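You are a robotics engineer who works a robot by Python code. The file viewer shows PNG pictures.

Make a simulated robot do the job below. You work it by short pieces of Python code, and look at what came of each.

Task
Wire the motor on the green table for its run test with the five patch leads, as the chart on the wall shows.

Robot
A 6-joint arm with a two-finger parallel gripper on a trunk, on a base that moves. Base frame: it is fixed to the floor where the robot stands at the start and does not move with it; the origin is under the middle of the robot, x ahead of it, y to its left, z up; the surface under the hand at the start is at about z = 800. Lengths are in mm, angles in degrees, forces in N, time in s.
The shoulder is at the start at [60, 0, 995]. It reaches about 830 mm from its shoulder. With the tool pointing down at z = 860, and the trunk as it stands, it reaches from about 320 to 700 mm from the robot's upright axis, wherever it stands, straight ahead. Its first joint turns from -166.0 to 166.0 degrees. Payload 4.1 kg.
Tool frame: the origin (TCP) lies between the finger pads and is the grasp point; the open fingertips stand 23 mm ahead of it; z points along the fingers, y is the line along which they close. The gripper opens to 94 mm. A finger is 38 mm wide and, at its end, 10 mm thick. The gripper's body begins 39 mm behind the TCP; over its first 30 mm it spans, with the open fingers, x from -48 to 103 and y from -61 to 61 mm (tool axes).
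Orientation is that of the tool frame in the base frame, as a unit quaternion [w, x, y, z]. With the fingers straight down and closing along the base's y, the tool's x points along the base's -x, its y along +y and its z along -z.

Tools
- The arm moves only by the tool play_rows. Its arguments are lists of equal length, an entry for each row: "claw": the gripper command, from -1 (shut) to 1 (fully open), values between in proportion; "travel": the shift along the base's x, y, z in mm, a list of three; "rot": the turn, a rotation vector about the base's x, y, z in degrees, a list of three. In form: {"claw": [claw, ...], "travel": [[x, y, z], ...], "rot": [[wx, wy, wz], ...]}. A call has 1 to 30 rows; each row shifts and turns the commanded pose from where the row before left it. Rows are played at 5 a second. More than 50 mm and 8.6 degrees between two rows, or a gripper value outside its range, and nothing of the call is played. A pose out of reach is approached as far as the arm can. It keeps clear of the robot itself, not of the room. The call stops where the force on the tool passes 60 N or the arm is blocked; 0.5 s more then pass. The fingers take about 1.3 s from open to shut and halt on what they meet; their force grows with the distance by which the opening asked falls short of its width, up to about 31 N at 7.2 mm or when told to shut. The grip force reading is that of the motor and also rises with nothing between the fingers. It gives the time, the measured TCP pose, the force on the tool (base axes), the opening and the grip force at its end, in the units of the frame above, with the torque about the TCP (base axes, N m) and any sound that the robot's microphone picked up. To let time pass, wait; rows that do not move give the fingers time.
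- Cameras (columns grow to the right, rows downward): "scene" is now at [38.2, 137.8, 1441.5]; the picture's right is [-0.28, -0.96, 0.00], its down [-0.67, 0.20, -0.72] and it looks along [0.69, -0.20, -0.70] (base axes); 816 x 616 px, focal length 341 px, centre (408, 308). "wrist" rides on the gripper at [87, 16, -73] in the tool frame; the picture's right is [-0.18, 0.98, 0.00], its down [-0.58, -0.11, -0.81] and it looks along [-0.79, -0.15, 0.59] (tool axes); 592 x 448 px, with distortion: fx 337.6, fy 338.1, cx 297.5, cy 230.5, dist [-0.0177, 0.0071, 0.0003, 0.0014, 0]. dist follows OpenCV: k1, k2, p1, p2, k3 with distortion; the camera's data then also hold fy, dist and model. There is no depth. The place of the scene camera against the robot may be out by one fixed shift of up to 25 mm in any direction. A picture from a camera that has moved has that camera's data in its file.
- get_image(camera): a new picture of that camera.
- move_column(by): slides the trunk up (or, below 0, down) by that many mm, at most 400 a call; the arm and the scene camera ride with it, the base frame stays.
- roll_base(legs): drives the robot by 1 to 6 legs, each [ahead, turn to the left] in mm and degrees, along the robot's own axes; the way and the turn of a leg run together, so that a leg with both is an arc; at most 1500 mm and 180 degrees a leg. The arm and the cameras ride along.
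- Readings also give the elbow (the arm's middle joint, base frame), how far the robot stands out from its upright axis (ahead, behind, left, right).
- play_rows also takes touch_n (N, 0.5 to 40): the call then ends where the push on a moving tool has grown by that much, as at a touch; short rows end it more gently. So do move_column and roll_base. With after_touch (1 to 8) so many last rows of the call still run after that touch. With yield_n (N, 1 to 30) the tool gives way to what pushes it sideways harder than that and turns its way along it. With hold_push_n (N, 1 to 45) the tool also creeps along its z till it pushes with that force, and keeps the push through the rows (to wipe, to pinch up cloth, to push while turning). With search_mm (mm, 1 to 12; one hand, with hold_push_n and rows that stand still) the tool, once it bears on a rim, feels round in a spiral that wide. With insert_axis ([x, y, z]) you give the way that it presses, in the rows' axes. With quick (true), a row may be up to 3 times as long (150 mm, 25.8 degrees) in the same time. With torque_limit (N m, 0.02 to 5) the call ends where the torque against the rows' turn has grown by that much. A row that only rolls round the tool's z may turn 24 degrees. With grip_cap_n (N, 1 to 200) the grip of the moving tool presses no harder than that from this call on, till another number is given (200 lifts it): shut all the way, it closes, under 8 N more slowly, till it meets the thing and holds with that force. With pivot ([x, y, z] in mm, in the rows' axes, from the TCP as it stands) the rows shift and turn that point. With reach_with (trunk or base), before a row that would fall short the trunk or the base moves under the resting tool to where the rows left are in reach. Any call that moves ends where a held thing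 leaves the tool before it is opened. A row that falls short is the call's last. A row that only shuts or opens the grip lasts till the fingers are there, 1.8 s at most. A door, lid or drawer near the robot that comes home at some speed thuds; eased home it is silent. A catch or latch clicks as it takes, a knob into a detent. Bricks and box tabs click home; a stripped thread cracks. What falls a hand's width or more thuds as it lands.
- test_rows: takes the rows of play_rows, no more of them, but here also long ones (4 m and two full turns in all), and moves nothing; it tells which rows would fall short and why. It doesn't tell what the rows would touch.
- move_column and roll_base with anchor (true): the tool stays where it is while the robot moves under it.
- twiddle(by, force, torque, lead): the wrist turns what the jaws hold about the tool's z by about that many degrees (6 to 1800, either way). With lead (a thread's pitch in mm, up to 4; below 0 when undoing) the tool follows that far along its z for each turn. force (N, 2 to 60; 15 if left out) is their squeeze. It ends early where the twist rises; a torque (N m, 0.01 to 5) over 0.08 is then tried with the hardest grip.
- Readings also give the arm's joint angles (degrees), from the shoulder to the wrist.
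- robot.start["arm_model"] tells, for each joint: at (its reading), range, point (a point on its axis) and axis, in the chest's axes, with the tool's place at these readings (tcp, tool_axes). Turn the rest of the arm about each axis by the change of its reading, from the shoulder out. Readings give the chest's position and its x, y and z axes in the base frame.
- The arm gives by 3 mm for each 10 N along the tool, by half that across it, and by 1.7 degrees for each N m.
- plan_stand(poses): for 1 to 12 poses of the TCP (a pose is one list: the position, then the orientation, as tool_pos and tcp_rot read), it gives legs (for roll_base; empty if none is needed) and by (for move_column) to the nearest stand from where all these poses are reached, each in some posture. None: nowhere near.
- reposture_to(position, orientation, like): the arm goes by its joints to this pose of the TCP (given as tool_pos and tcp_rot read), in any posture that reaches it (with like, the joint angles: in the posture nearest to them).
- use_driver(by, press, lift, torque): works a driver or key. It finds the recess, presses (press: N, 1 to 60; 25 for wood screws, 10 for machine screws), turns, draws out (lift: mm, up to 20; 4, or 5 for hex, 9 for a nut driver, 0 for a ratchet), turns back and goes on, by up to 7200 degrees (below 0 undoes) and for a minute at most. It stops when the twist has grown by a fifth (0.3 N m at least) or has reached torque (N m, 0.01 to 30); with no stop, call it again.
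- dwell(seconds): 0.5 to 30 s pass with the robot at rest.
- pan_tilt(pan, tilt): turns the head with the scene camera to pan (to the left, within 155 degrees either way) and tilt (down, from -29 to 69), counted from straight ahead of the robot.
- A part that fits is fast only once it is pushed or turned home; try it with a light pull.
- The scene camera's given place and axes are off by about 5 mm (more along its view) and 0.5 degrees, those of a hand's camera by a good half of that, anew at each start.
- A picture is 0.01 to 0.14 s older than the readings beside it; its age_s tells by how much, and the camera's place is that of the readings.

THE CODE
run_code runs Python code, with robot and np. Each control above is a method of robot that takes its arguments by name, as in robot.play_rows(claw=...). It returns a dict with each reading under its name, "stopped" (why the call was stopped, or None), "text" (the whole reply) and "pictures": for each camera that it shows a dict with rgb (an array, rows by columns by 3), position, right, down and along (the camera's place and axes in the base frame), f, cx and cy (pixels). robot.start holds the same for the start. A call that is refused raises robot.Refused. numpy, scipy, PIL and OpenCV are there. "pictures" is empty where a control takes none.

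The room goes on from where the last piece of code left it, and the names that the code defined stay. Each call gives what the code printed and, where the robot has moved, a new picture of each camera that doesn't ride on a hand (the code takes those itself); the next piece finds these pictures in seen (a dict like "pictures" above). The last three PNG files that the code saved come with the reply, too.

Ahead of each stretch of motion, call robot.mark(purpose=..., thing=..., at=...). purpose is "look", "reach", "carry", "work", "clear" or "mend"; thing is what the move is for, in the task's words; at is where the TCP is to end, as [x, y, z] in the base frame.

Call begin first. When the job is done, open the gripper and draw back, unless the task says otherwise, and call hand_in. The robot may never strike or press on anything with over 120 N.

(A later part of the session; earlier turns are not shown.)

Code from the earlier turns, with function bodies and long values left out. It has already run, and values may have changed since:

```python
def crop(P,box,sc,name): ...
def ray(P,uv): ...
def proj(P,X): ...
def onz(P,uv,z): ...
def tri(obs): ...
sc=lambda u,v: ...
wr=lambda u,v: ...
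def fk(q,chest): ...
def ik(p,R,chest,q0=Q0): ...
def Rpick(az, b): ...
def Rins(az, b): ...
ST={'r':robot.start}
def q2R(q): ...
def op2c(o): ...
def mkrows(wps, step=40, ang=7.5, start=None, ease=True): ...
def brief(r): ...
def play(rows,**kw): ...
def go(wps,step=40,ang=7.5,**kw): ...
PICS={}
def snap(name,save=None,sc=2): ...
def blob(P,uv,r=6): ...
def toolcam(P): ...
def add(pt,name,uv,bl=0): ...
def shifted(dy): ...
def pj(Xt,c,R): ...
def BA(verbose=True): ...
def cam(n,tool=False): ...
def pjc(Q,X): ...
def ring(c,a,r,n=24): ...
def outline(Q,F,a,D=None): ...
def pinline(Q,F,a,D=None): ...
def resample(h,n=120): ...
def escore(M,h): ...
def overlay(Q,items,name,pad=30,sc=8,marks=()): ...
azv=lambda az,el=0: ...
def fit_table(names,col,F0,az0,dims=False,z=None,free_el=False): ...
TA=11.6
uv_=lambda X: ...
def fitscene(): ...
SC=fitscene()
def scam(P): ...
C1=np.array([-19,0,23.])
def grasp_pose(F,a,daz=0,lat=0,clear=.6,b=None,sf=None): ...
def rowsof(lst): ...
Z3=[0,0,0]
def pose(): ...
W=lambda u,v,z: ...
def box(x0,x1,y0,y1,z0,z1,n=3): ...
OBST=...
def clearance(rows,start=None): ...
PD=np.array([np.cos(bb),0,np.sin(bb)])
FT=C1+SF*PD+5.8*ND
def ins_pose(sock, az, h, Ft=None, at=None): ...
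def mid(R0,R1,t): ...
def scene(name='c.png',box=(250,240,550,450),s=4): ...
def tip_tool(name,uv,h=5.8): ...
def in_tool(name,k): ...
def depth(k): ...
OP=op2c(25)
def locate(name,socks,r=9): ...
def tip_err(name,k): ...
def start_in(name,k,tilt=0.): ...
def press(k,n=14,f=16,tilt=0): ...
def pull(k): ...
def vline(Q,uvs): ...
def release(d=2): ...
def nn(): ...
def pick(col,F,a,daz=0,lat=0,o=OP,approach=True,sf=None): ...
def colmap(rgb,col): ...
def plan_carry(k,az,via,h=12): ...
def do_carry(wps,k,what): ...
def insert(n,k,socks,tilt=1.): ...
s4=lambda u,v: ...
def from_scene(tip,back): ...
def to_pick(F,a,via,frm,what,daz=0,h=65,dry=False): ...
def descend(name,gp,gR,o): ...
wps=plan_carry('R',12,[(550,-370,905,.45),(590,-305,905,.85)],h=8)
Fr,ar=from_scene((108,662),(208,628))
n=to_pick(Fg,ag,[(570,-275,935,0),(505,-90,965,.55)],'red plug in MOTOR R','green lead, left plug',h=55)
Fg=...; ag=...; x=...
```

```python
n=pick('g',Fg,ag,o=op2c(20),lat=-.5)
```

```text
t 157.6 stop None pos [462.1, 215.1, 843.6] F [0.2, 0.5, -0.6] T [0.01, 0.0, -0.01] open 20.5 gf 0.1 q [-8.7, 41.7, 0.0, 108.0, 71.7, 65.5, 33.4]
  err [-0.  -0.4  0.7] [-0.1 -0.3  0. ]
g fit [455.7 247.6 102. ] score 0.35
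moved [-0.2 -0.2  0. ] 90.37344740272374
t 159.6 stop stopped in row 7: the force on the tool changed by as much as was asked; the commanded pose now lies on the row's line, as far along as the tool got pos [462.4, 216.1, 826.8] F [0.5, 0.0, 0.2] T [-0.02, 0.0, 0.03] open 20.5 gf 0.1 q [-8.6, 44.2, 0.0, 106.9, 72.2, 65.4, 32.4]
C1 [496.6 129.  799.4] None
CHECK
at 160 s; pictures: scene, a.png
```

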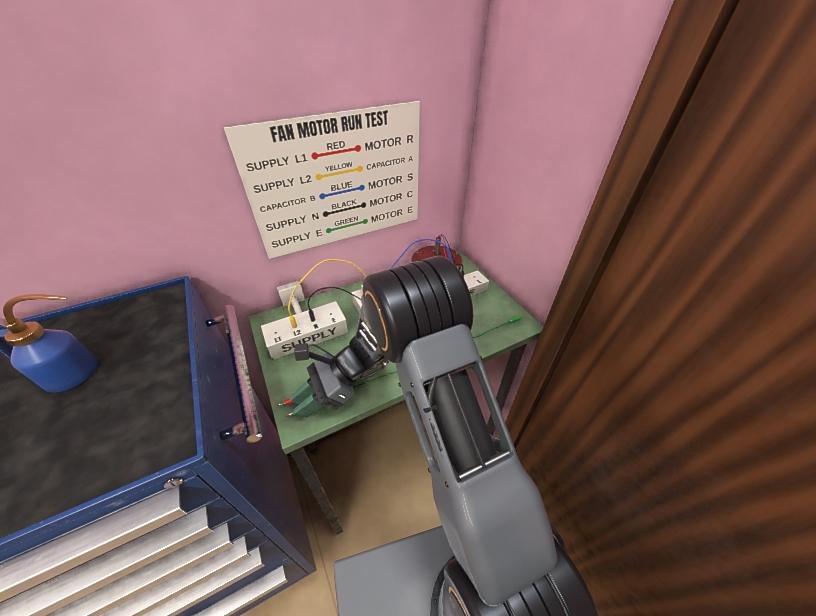

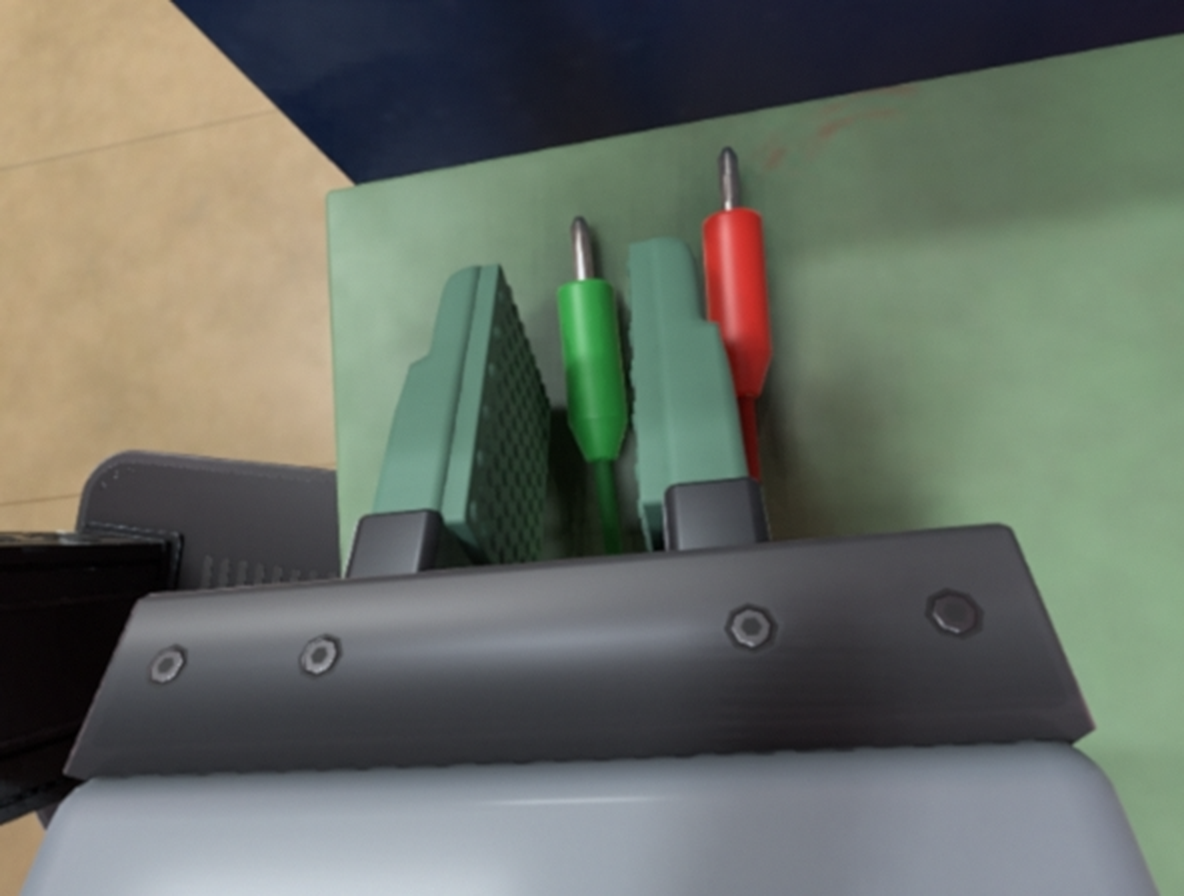

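```python
play(rowsof([(-1,[0,0,.3]),(-1,Z3),(-1,Z3)]))
n=nn();snap(n);crop(PICS[n],(150,80,450,320),4,'a.png');overlay(cam(n,True),[(FT,PD)],'b.png')
```

```text
t 160.7 stop None pos [462.5, 216.1, 826.8] F [0.0, 0.4, 0.1] T [0.0, -0.01, 0.0] open 10.9 gf 31.4 q [-8.6, 44.2, 0.0, 106.9, 72.2, 65.4, 32.3]
at 161 s; pictures: scene, a.png, b.png
```

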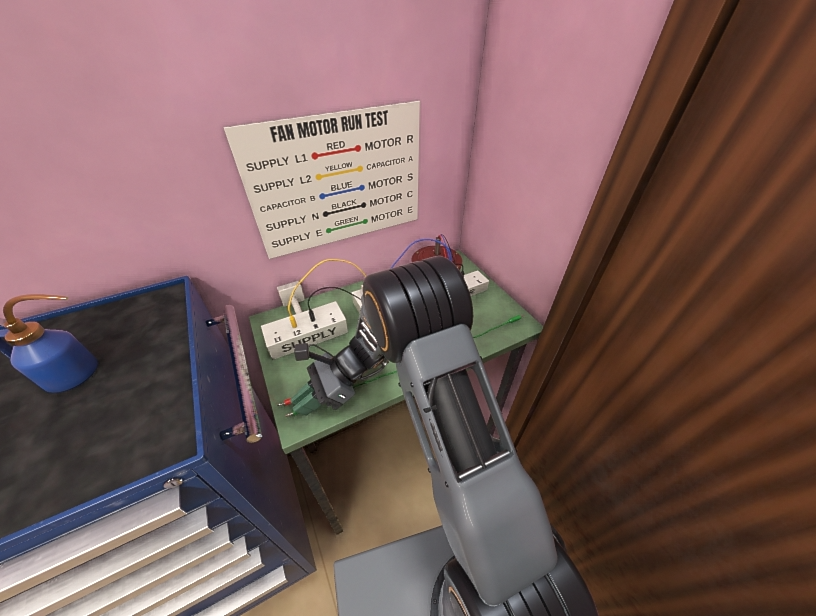

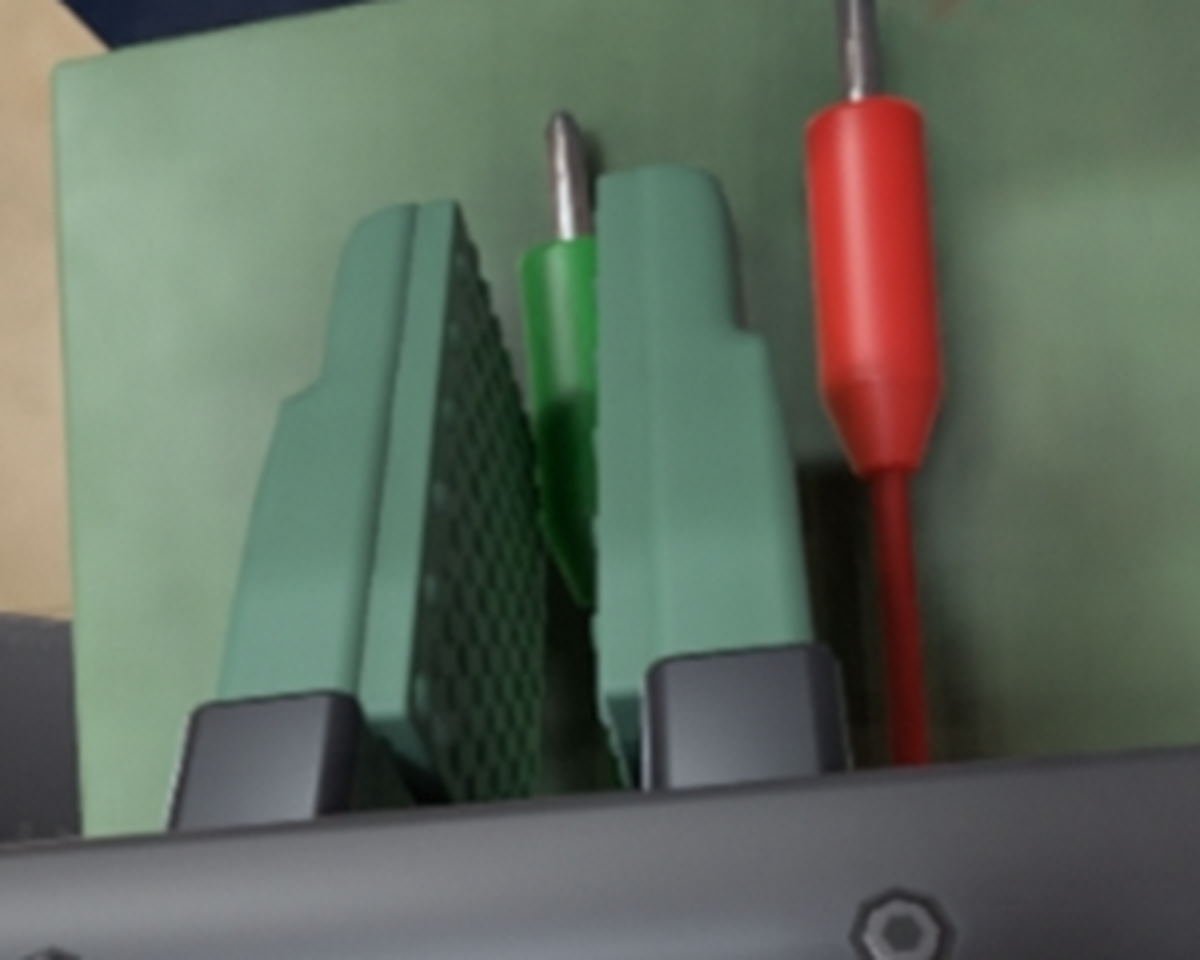

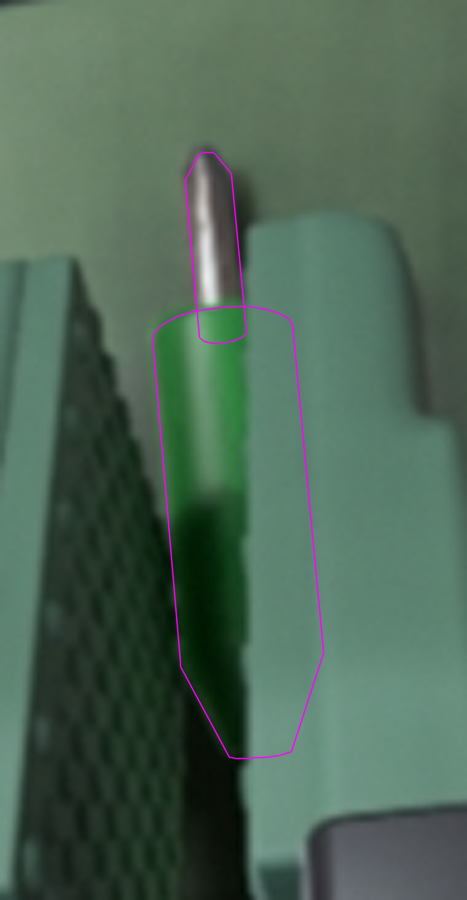

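```python
tt=tip_tool(n,(150+561/4-.5,80+108/4-.5),6.1)
wps=plan_carry('Es',8,[(520,60,915,.45),(590,25,925,.85)])
n=do_carry(wps,'Es','green lead plug')
```

```text
tip s 39.2 y -0.2
19 {('rail', 'archY'): (np.float64(6.9), 18), ('block', 'archY'): (np.float64(12.1), 18)} every row is in reach
t 165.0 stop None pos [658.6, 136.1, 912.1] F [-0.7, -0.5, -1.0] T [0.02, -0.01, -0.03] open 10.9 gf 30.5 q [-13.5, 38.5, 0.0, 84.0, -5.6, 28.0, 9.6]
  err [1.1 0.7 0.7] [0.  0.3 0.2]
at 165 s; pictures: scene, a.png, b.png, c.png
```

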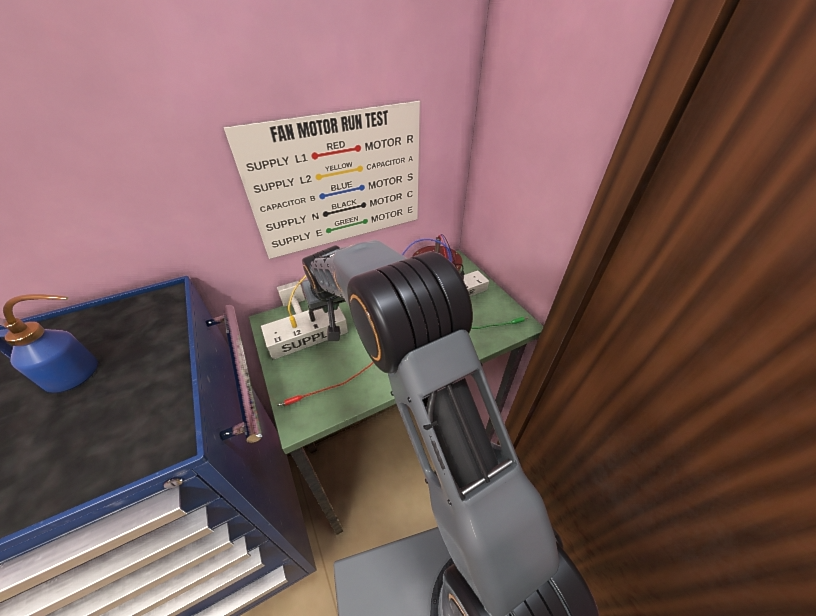

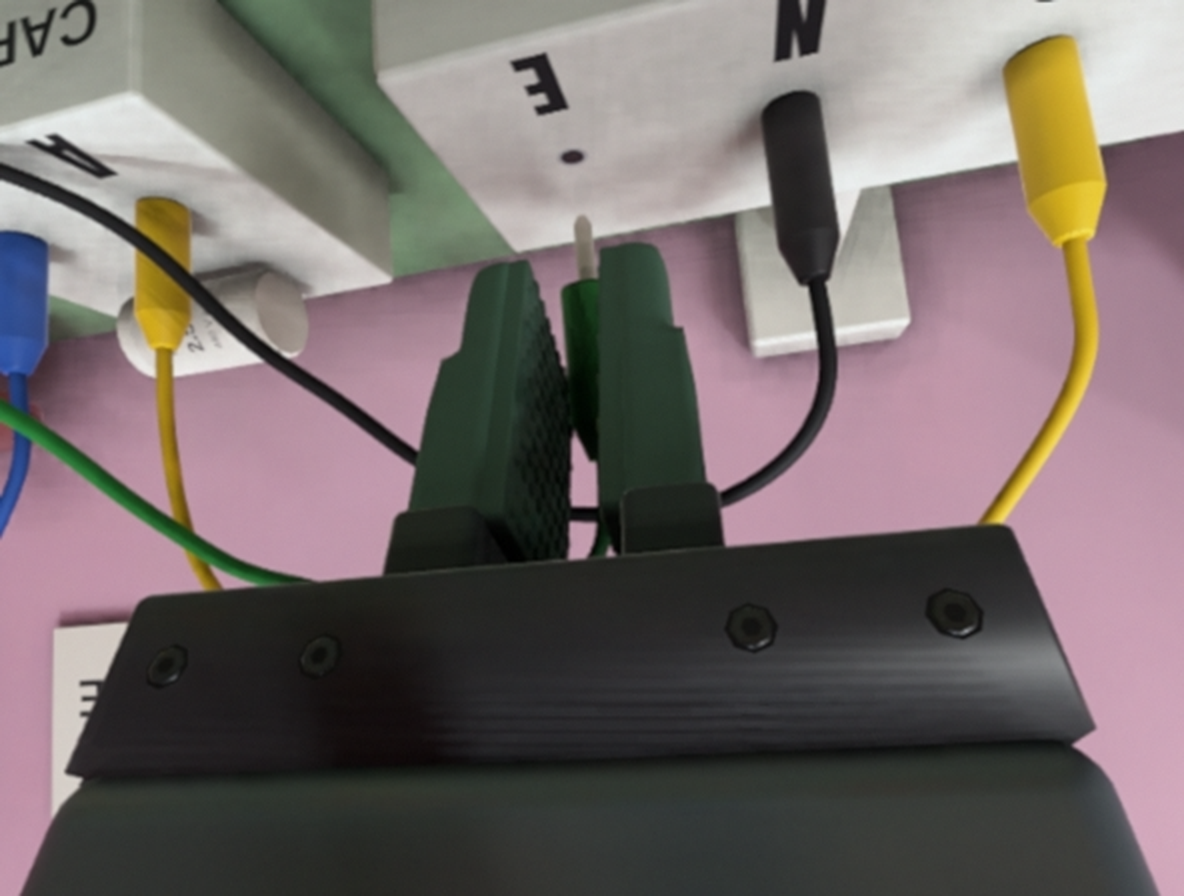

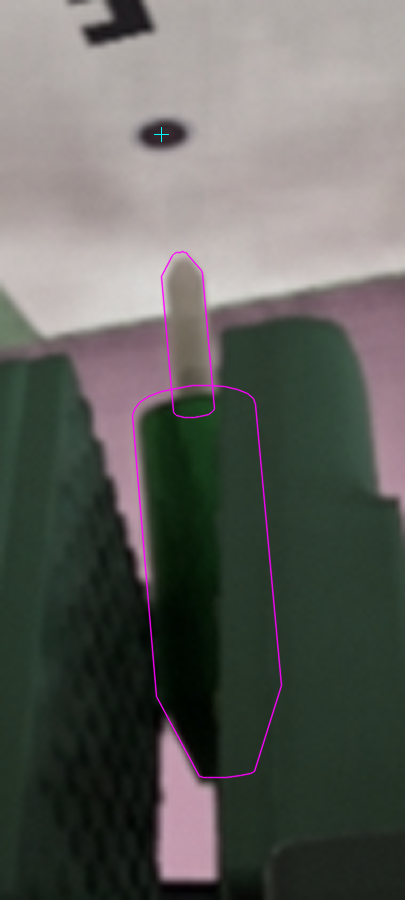

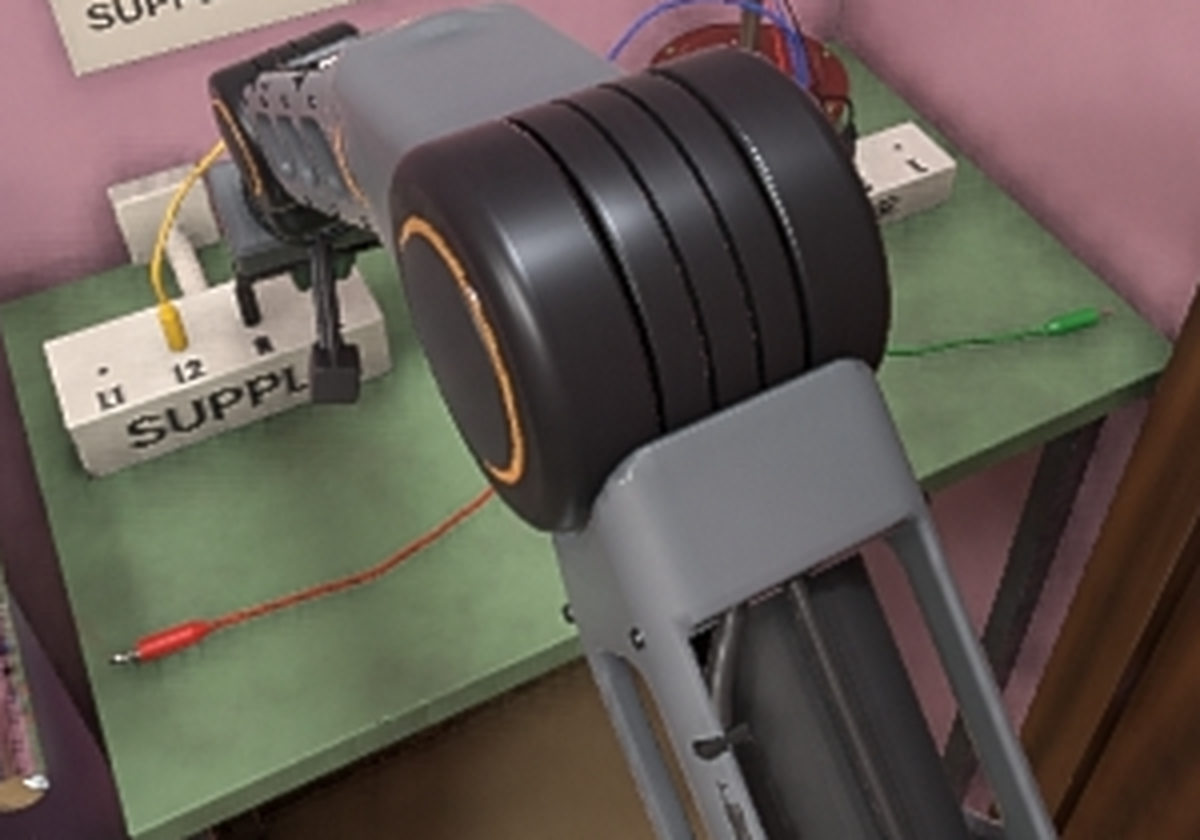

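```python
tt=tip_tool(n,(290.6,106.8),6.1)
print(insert(n,'Es',['Es'],tilt=0));S=scene()
```

```text
tip s 39.0 y 0.2
Es [0.4 0.1] 
tip-sock [ 0.9  0.8 12.8]
t 167.5 stop None pos [658.1, 135.1, 894.5] F [-0.5, -0.5, 2.3] T [-0.01, -0.05, -0.01] open 10.9 gf 31.1 q [-13.5, 39.9, 0.0, 85.1, -6.2, 25.3, 10.3]
depth [ 0.4  0.4 -5. ]
t 170.4 stop stopped in row 12: the force on the tool changed by as much as was asked; the commanded pose now lies on the row's line, as far along as the tool got pos [657.0, 134.8, 881.8] F [0.8, 1.1, 3.5] T [0.02, -0.15, -0.01] open 10.9 gf 30.7 q [-13.4, 40.9, 0.0, 85.9, -6.5, 23.0, 10.7]
depth [  0.2   0.1 -17.4] C2 2.3 heard snap
t 171.3 stop None pos [657.2, 134.9, 882.1] F [0.6, 0.7, -5.8] T [-0.03, 0.1, -0.02] open 10.9 gf 30.3 q [-13.5, 41.0, 0.0, 85.2, -6.5, 24.5, 10.6]
pull depth [ -0.6   0.2 -17. ] [1.01, 0.77, -3.87] None
True
at 171 s; pictures: scene, a.png, c.png
```

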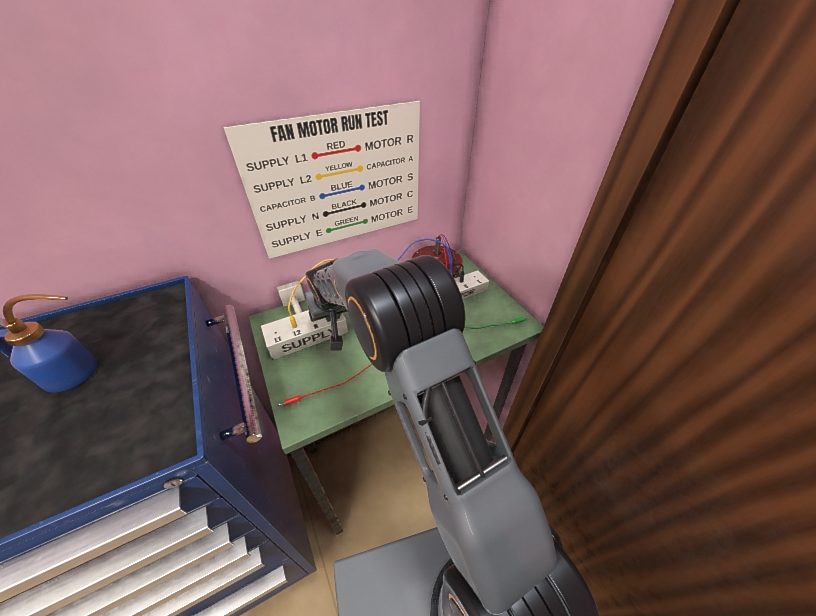

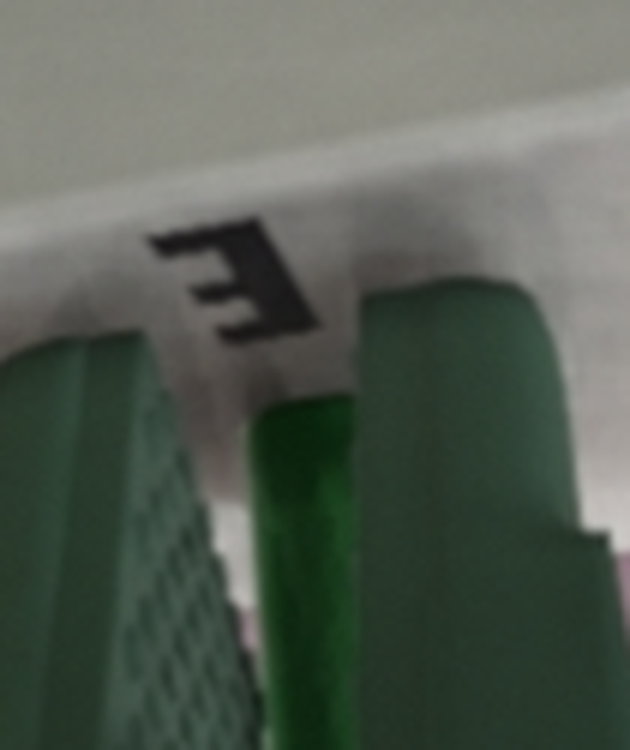

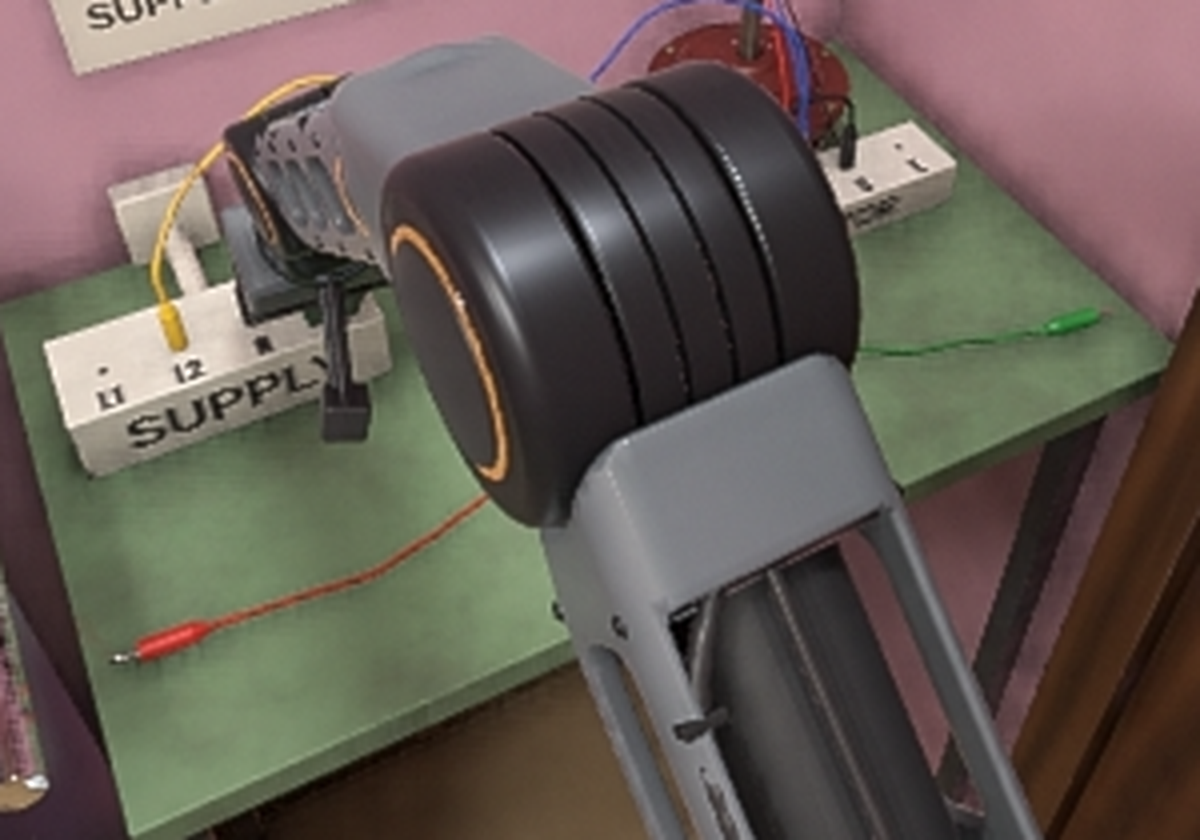

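```python
Fr,ar=from_scene((108,662),(208,628))
n=to_pick(Fr,ar,[(600,15,940,.05),(545,75,935,.55)],'green plug in SUPPLY E','red lead, left plug',h=55)
if n:
    Fr,ar,x=fit_table([n],'r',Fr,TA+86);print(uv_(Fr),x[2]-TA);overlay(cam(n),[(Fr,ar)],'b.png')
```

```text
face [528.6 160.3 806. ] az 85.40422924575482 len 51.574561335252945
19 {('rail', 'archY'): (np.float64(22.0), 0), ('block', 'archY'): (np.float64(27.0), 0)} every row is in reach
t 172.4 stop None pos [658.1, 134.1, 882.6] F [0.1, 0.5, 0.5] T [0.01, 0.02, -0.01] open 24.7 gf 0.2 q [-13.3, 40.8, 0.0, 85.7, -6.1, 23.5, 10.3]
t 176.6 stop None pos [489.0, 221.6, 884.1] F [-0.8, 0.5, 0.5] T [0.0, 0.01, -0.02] open 24.7 gf 0.0 q [-8.7, 38.1, 0.0, 104.6, 71.9, 65.9, 41.7]
  err [-1.5  0.1  0.7] [0.2 0.1 0.2]
r fit [484.1 263.6  98.4] score 0.51
[527.2 160.8 806. ] 86.81487584791208
at 177 s; pictures: scene, a.png, c.png, b.png
```

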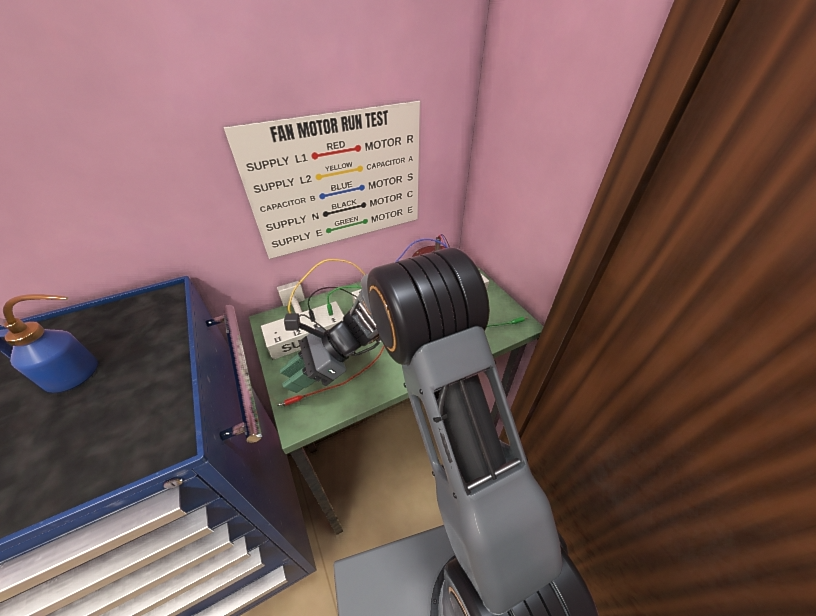

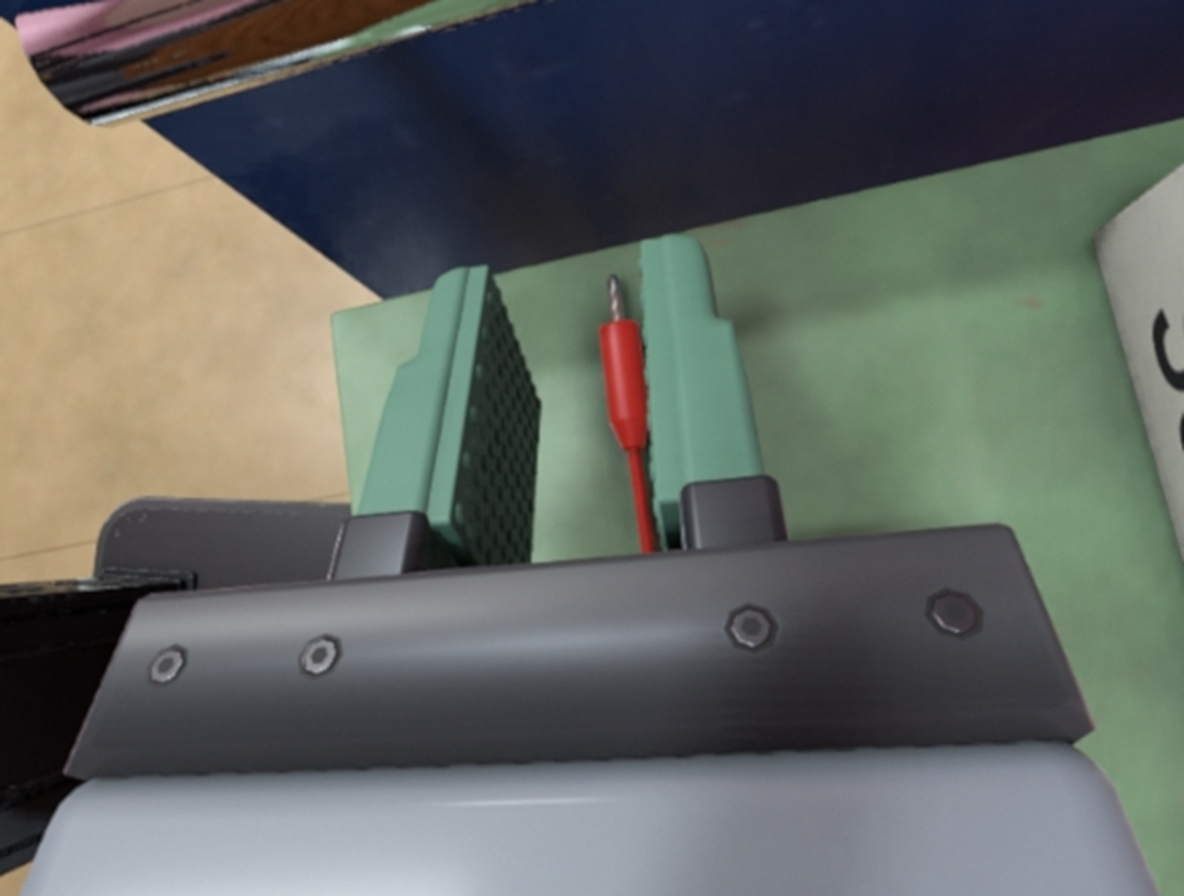

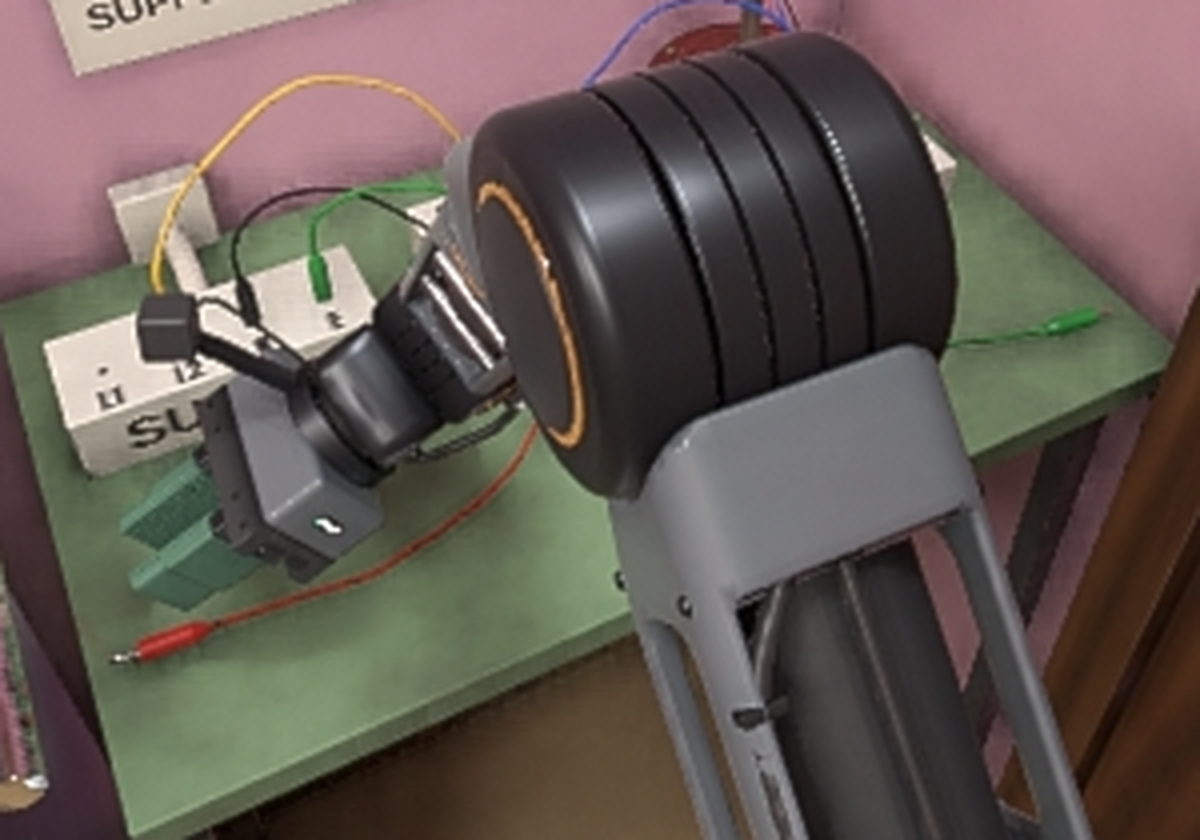

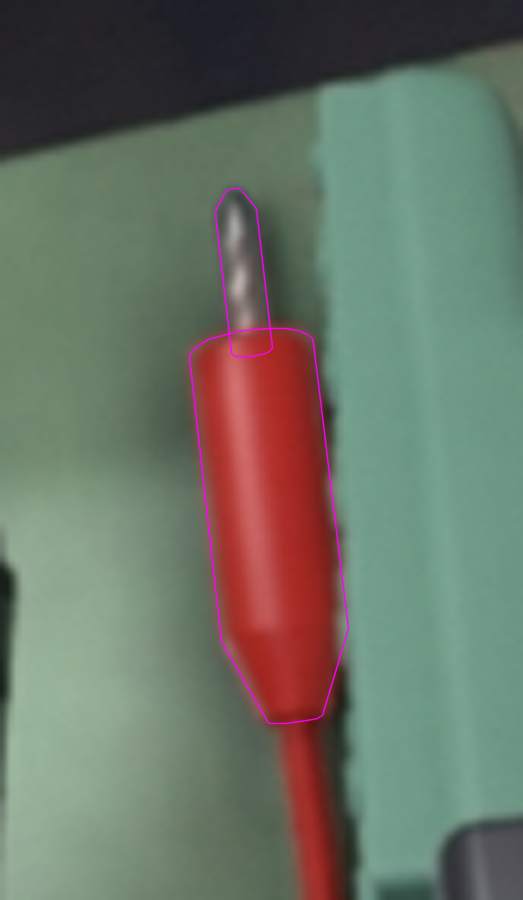

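```python
print('handle end',uv_(tri([(cam(n),wr(55,80)),(SC,(180+222/3,260+533/3))])[0]),[uv_(onz(cam(n),wr(300,65),z)) for z in(850,870,890)])
def pick(col,F,a,daz=0,lat=0,o=OP,approach=True,sf=None):
    gp,gR=grasp_pose(F,a,daz=daz,lat=lat,clear=.4,sf=sf)
    if approach: go([(gp+[0,0,35],gR,o),(gp+[0,0,14],gR,o)],step=25)
    n=nn();snap(n);F2,a2,x=fit_table([n],col,F,np.degrees(np.arctan2(a[1],a[0])));print('moved',uv_(F2-F),x[2]-TA)
    if np.linalg.norm(F2-F)>3.5: overlay(cam(n),[(F2,a2)],'b.png');crop(PICS[n],(0,0,592,448),2,'a.png');print('CHECK');return None
    gp,gR=grasp_pose(F2,a,daz=daz,lat=lat,clear=.7,sf=sf)
    r=descend(n,gp,gR,o);p,R=pose();z=(p+R@C1)[2];f=(r.get('mean force') or r['wrist_force'])[2]
    if z>802.5 or f>4.5: crop(snap(nn()),(0,0,592,448),2,'a.png');print('CHECK');return None
    play(rowsof([(-1,[0,0,float(np.clip(f*.6,0,2)) if f>1 else 0]),(-1,Z3),(-1,Z3)]))
    n=nn();snap(n);crop(PICS[n],(150,80,450,320),4,'a.png');overlay(cam(n,True),[(FT,PD)],'b.png');return n
n=pick('r',Fr,ar)
```

```text
handle end [426.  213.6 886.7] [array([460.8, 232.7, 850. ]), array([471.7, 214.2, 870. ]), array([482.6, 195.6, 890. ])]
t 177.4 stop None pos [488.6, 231.0, 843.3] F [-0.4, -0.3, 0.2] T [0.01, 0.03, 0.01] open 24.7 gf 0.0 q [-10.0, 44.3, 0.0, 102.7, 74.0, 64.5, 37.1]
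  err [-0.2 -0.3  0.6] [ 0.2  0.1 -0.1]
r fit [484.  263.7  99.7] score 0.45
moved [-0.   0.1  0. ] 88.11778789025769
t 179.0 stop None pos [488.9, 232.1, 828.4] F [0.2, 0.4, 3.8] T [0.0, 0.06, 0.03] open 24.7 gf 0.1 q [-10.1, 46.2, 0.0, 102.1, 74.4, 63.6, 35.8]
C1 [526.4 138.9 800.2] [-0.15, -0.05, 3.16]
t 179.8 stop None pos [490.3, 231.3, 829.0] F [-1.3, 1.0, 0.2] T [0.02, 0.02, 0.0] open 10.8 gf 31.0 q [-10.1, 46.0, 0.0, 102.2, 74.3, 63.6, 35.9]
at 180 s; pictures: scene, a.png, b.png
```

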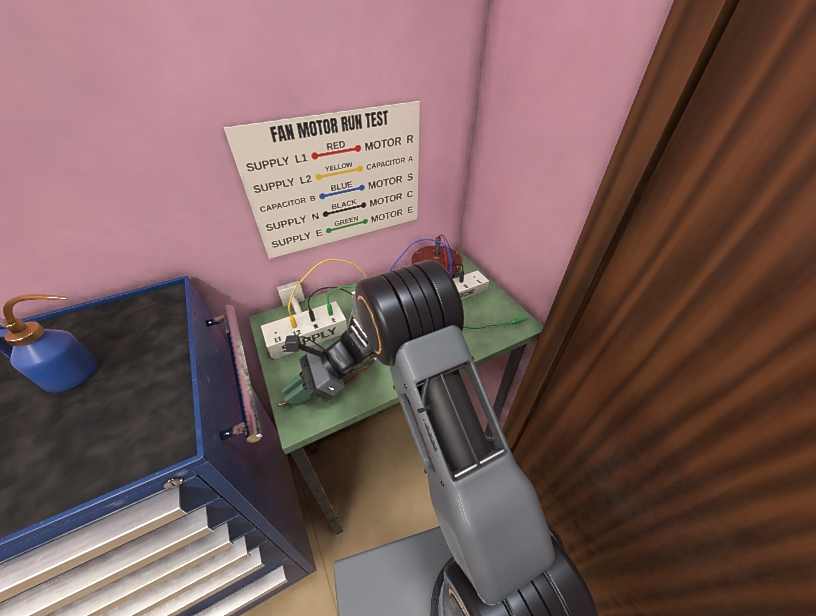

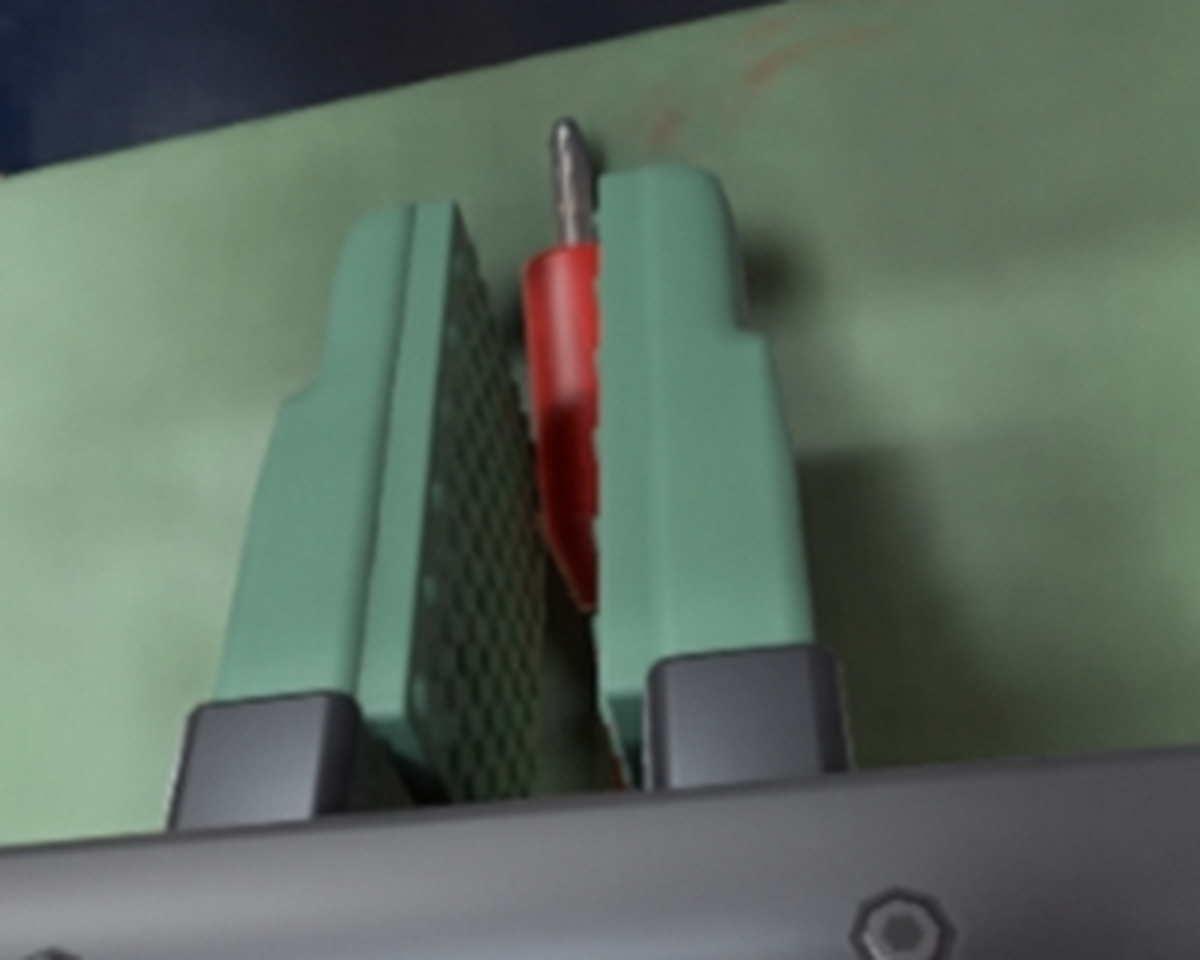

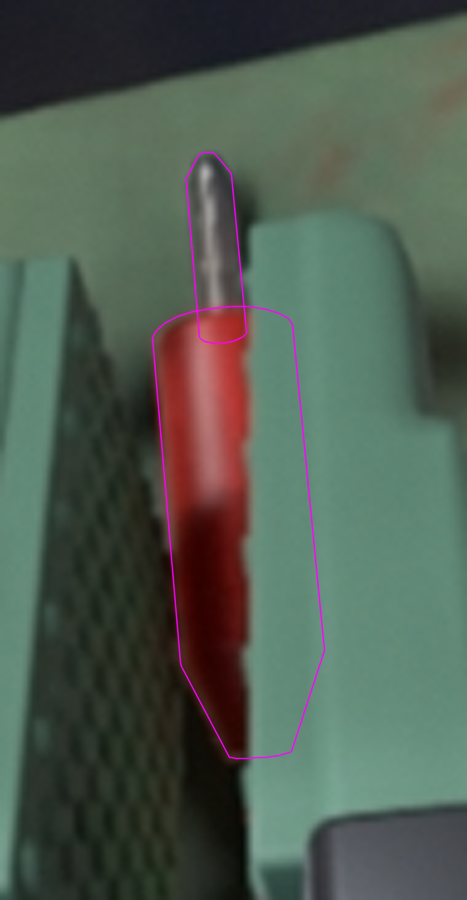

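```python
OBST['handle']=(420,830,201,275,872,901)
tt=tip_tool(n,(150+565/4-.5,80+115/4-.5),5.6)
wps=plan_carry('L1',13,[(555,100,915,.45),(610,108,925,.88)])
```

```text
tip s 38.6 y 0.1
19 {('rail', 'archY'): (np.float64(9.2), 18), ('block', 'archY'): (np.float64(14.5), 18)} every row is in reach
at 180 s; pictures: scene
```

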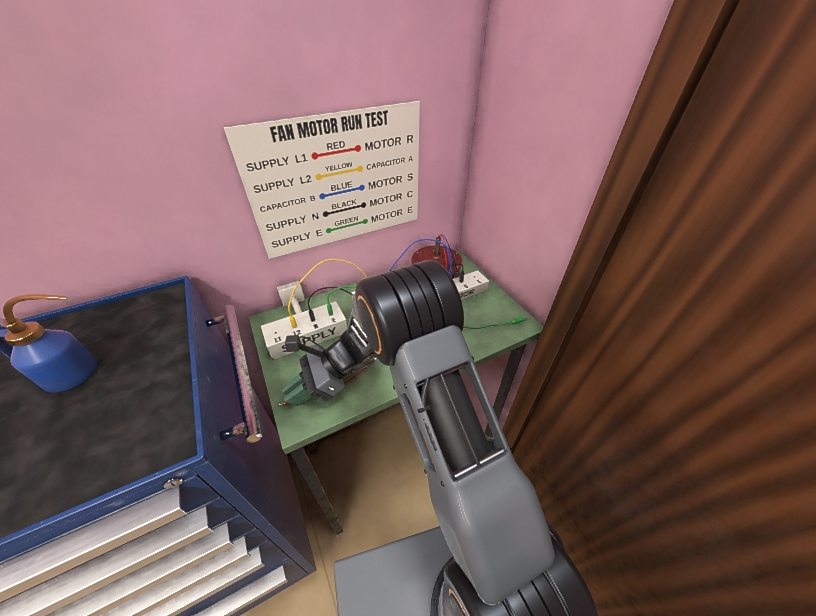

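```python
n=do_carry(wps,'L1','red lead plug')
```

```text
t 184.2 stop None pos [630.8, 267.3, 907.9] F [-0.1, -0.5, -0.4] T [0.01, 0.0, -0.01] open 10.7 gf 30.6 q [-27.3, 42.1, 0.0, 78.7, -14.6, 30.9, 24.7]
  err [ 0.1  2.7 -3.3] [-0.5 -0.   0.1]
at 184 s; pictures: scene, a.png, b.png, c.png
```

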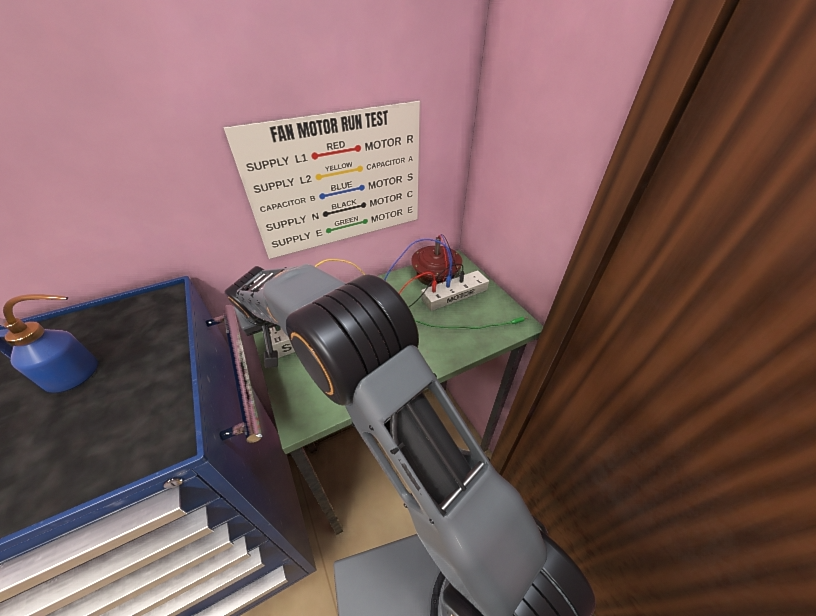

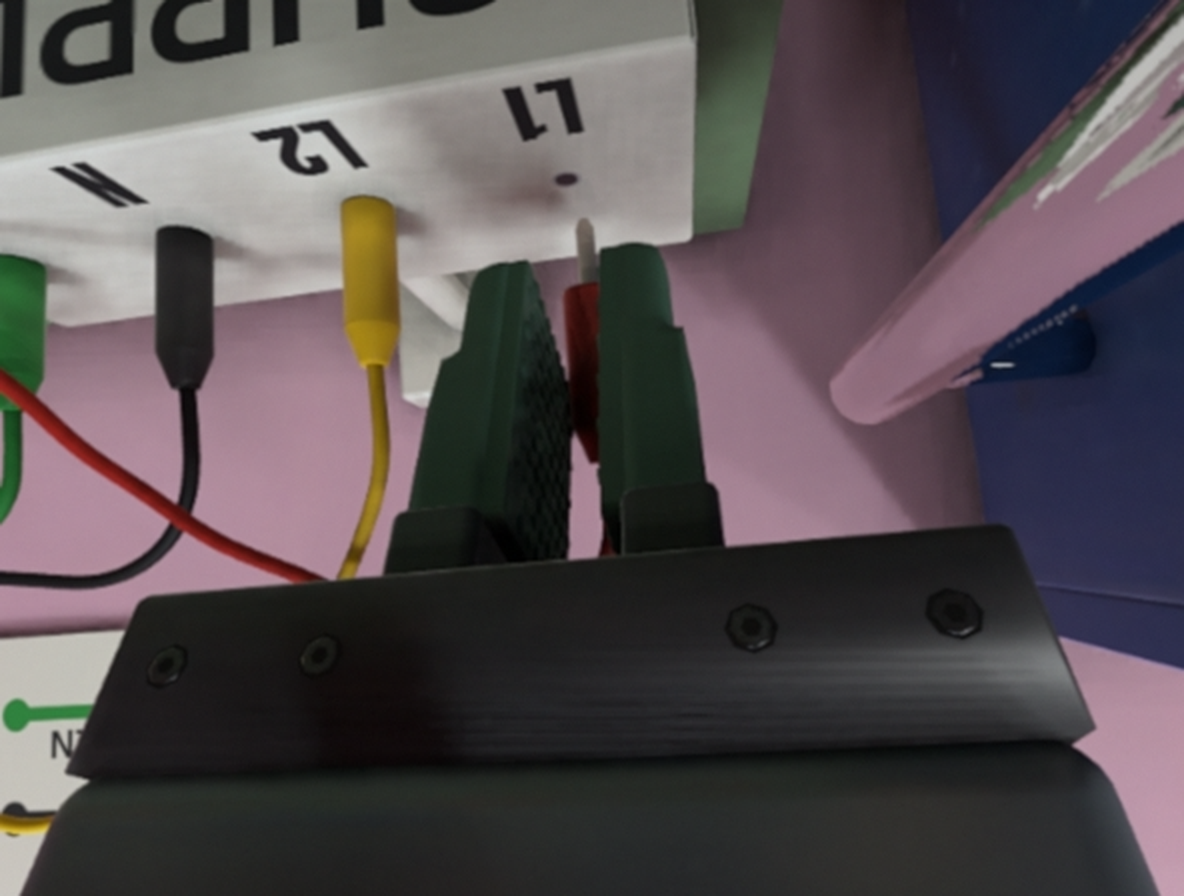

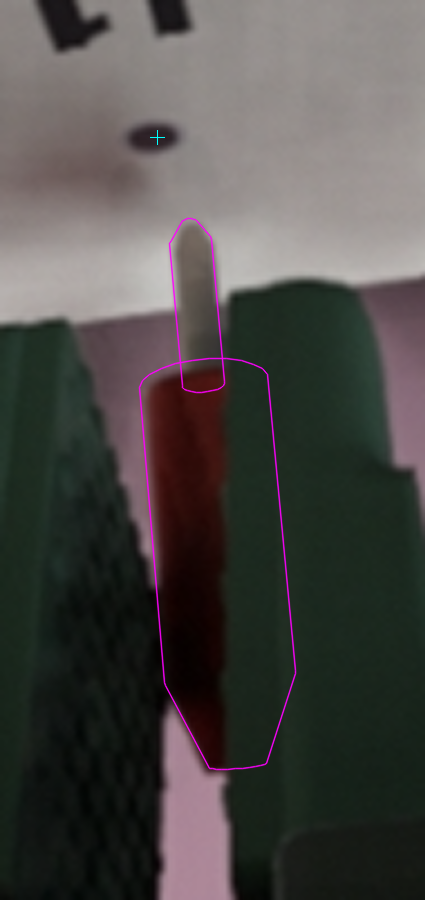

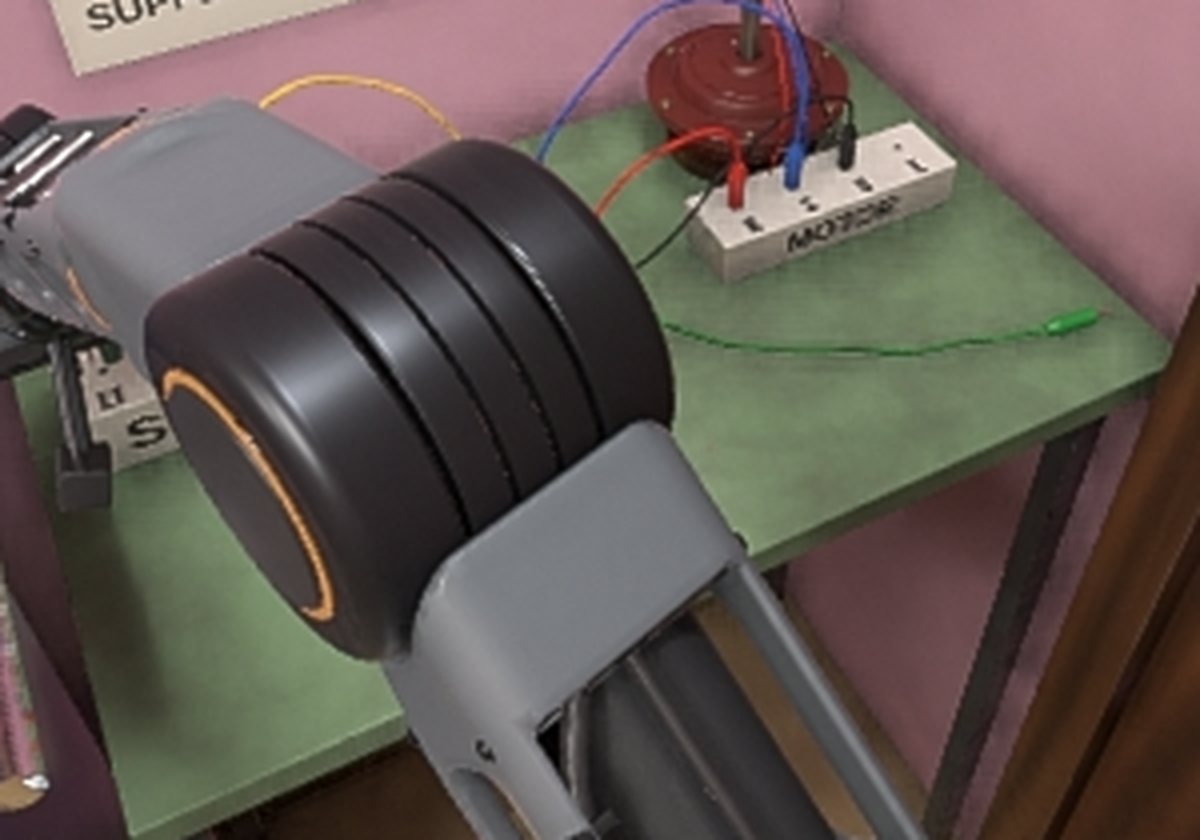

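```python
r=robot.dwell(seconds=.5);ST['r']=r;brief(r);n=nn();snap(n)
tt=tip_tool(n,(291.3,108.5),5.6)
print(insert(n,'L1',['L1'],tilt=.5));S=scene()
```

```text
t 184.7 stop None pos [630.9, 267.0, 907.9] F [0.1, 0.4, 0.6] T [0.02, -0.04, -0.03] open 10.7 gf 31.1 q [-27.3, 42.1, 0.0, 78.7, -14.6, 31.0, 24.8]
tip s 38.4 y 0.3
L1 [-3.4  1.1] 
tip-sock [0.6 3.7 8.4]
t 186.8 stop None pos [629.4, 264.3, 896.8] F [-0.5, 1.4, 3.7] T [0.08, -0.04, 0.01] open 10.7 gf 30.0 q [-26.8, 42.6, 0.0, 80.1, -15.0, 28.7, 25.1]
depth [-0.5 -0.9 -2.7]
CHECK
False
at 187 s; pictures: scene, a.png, c.png
```

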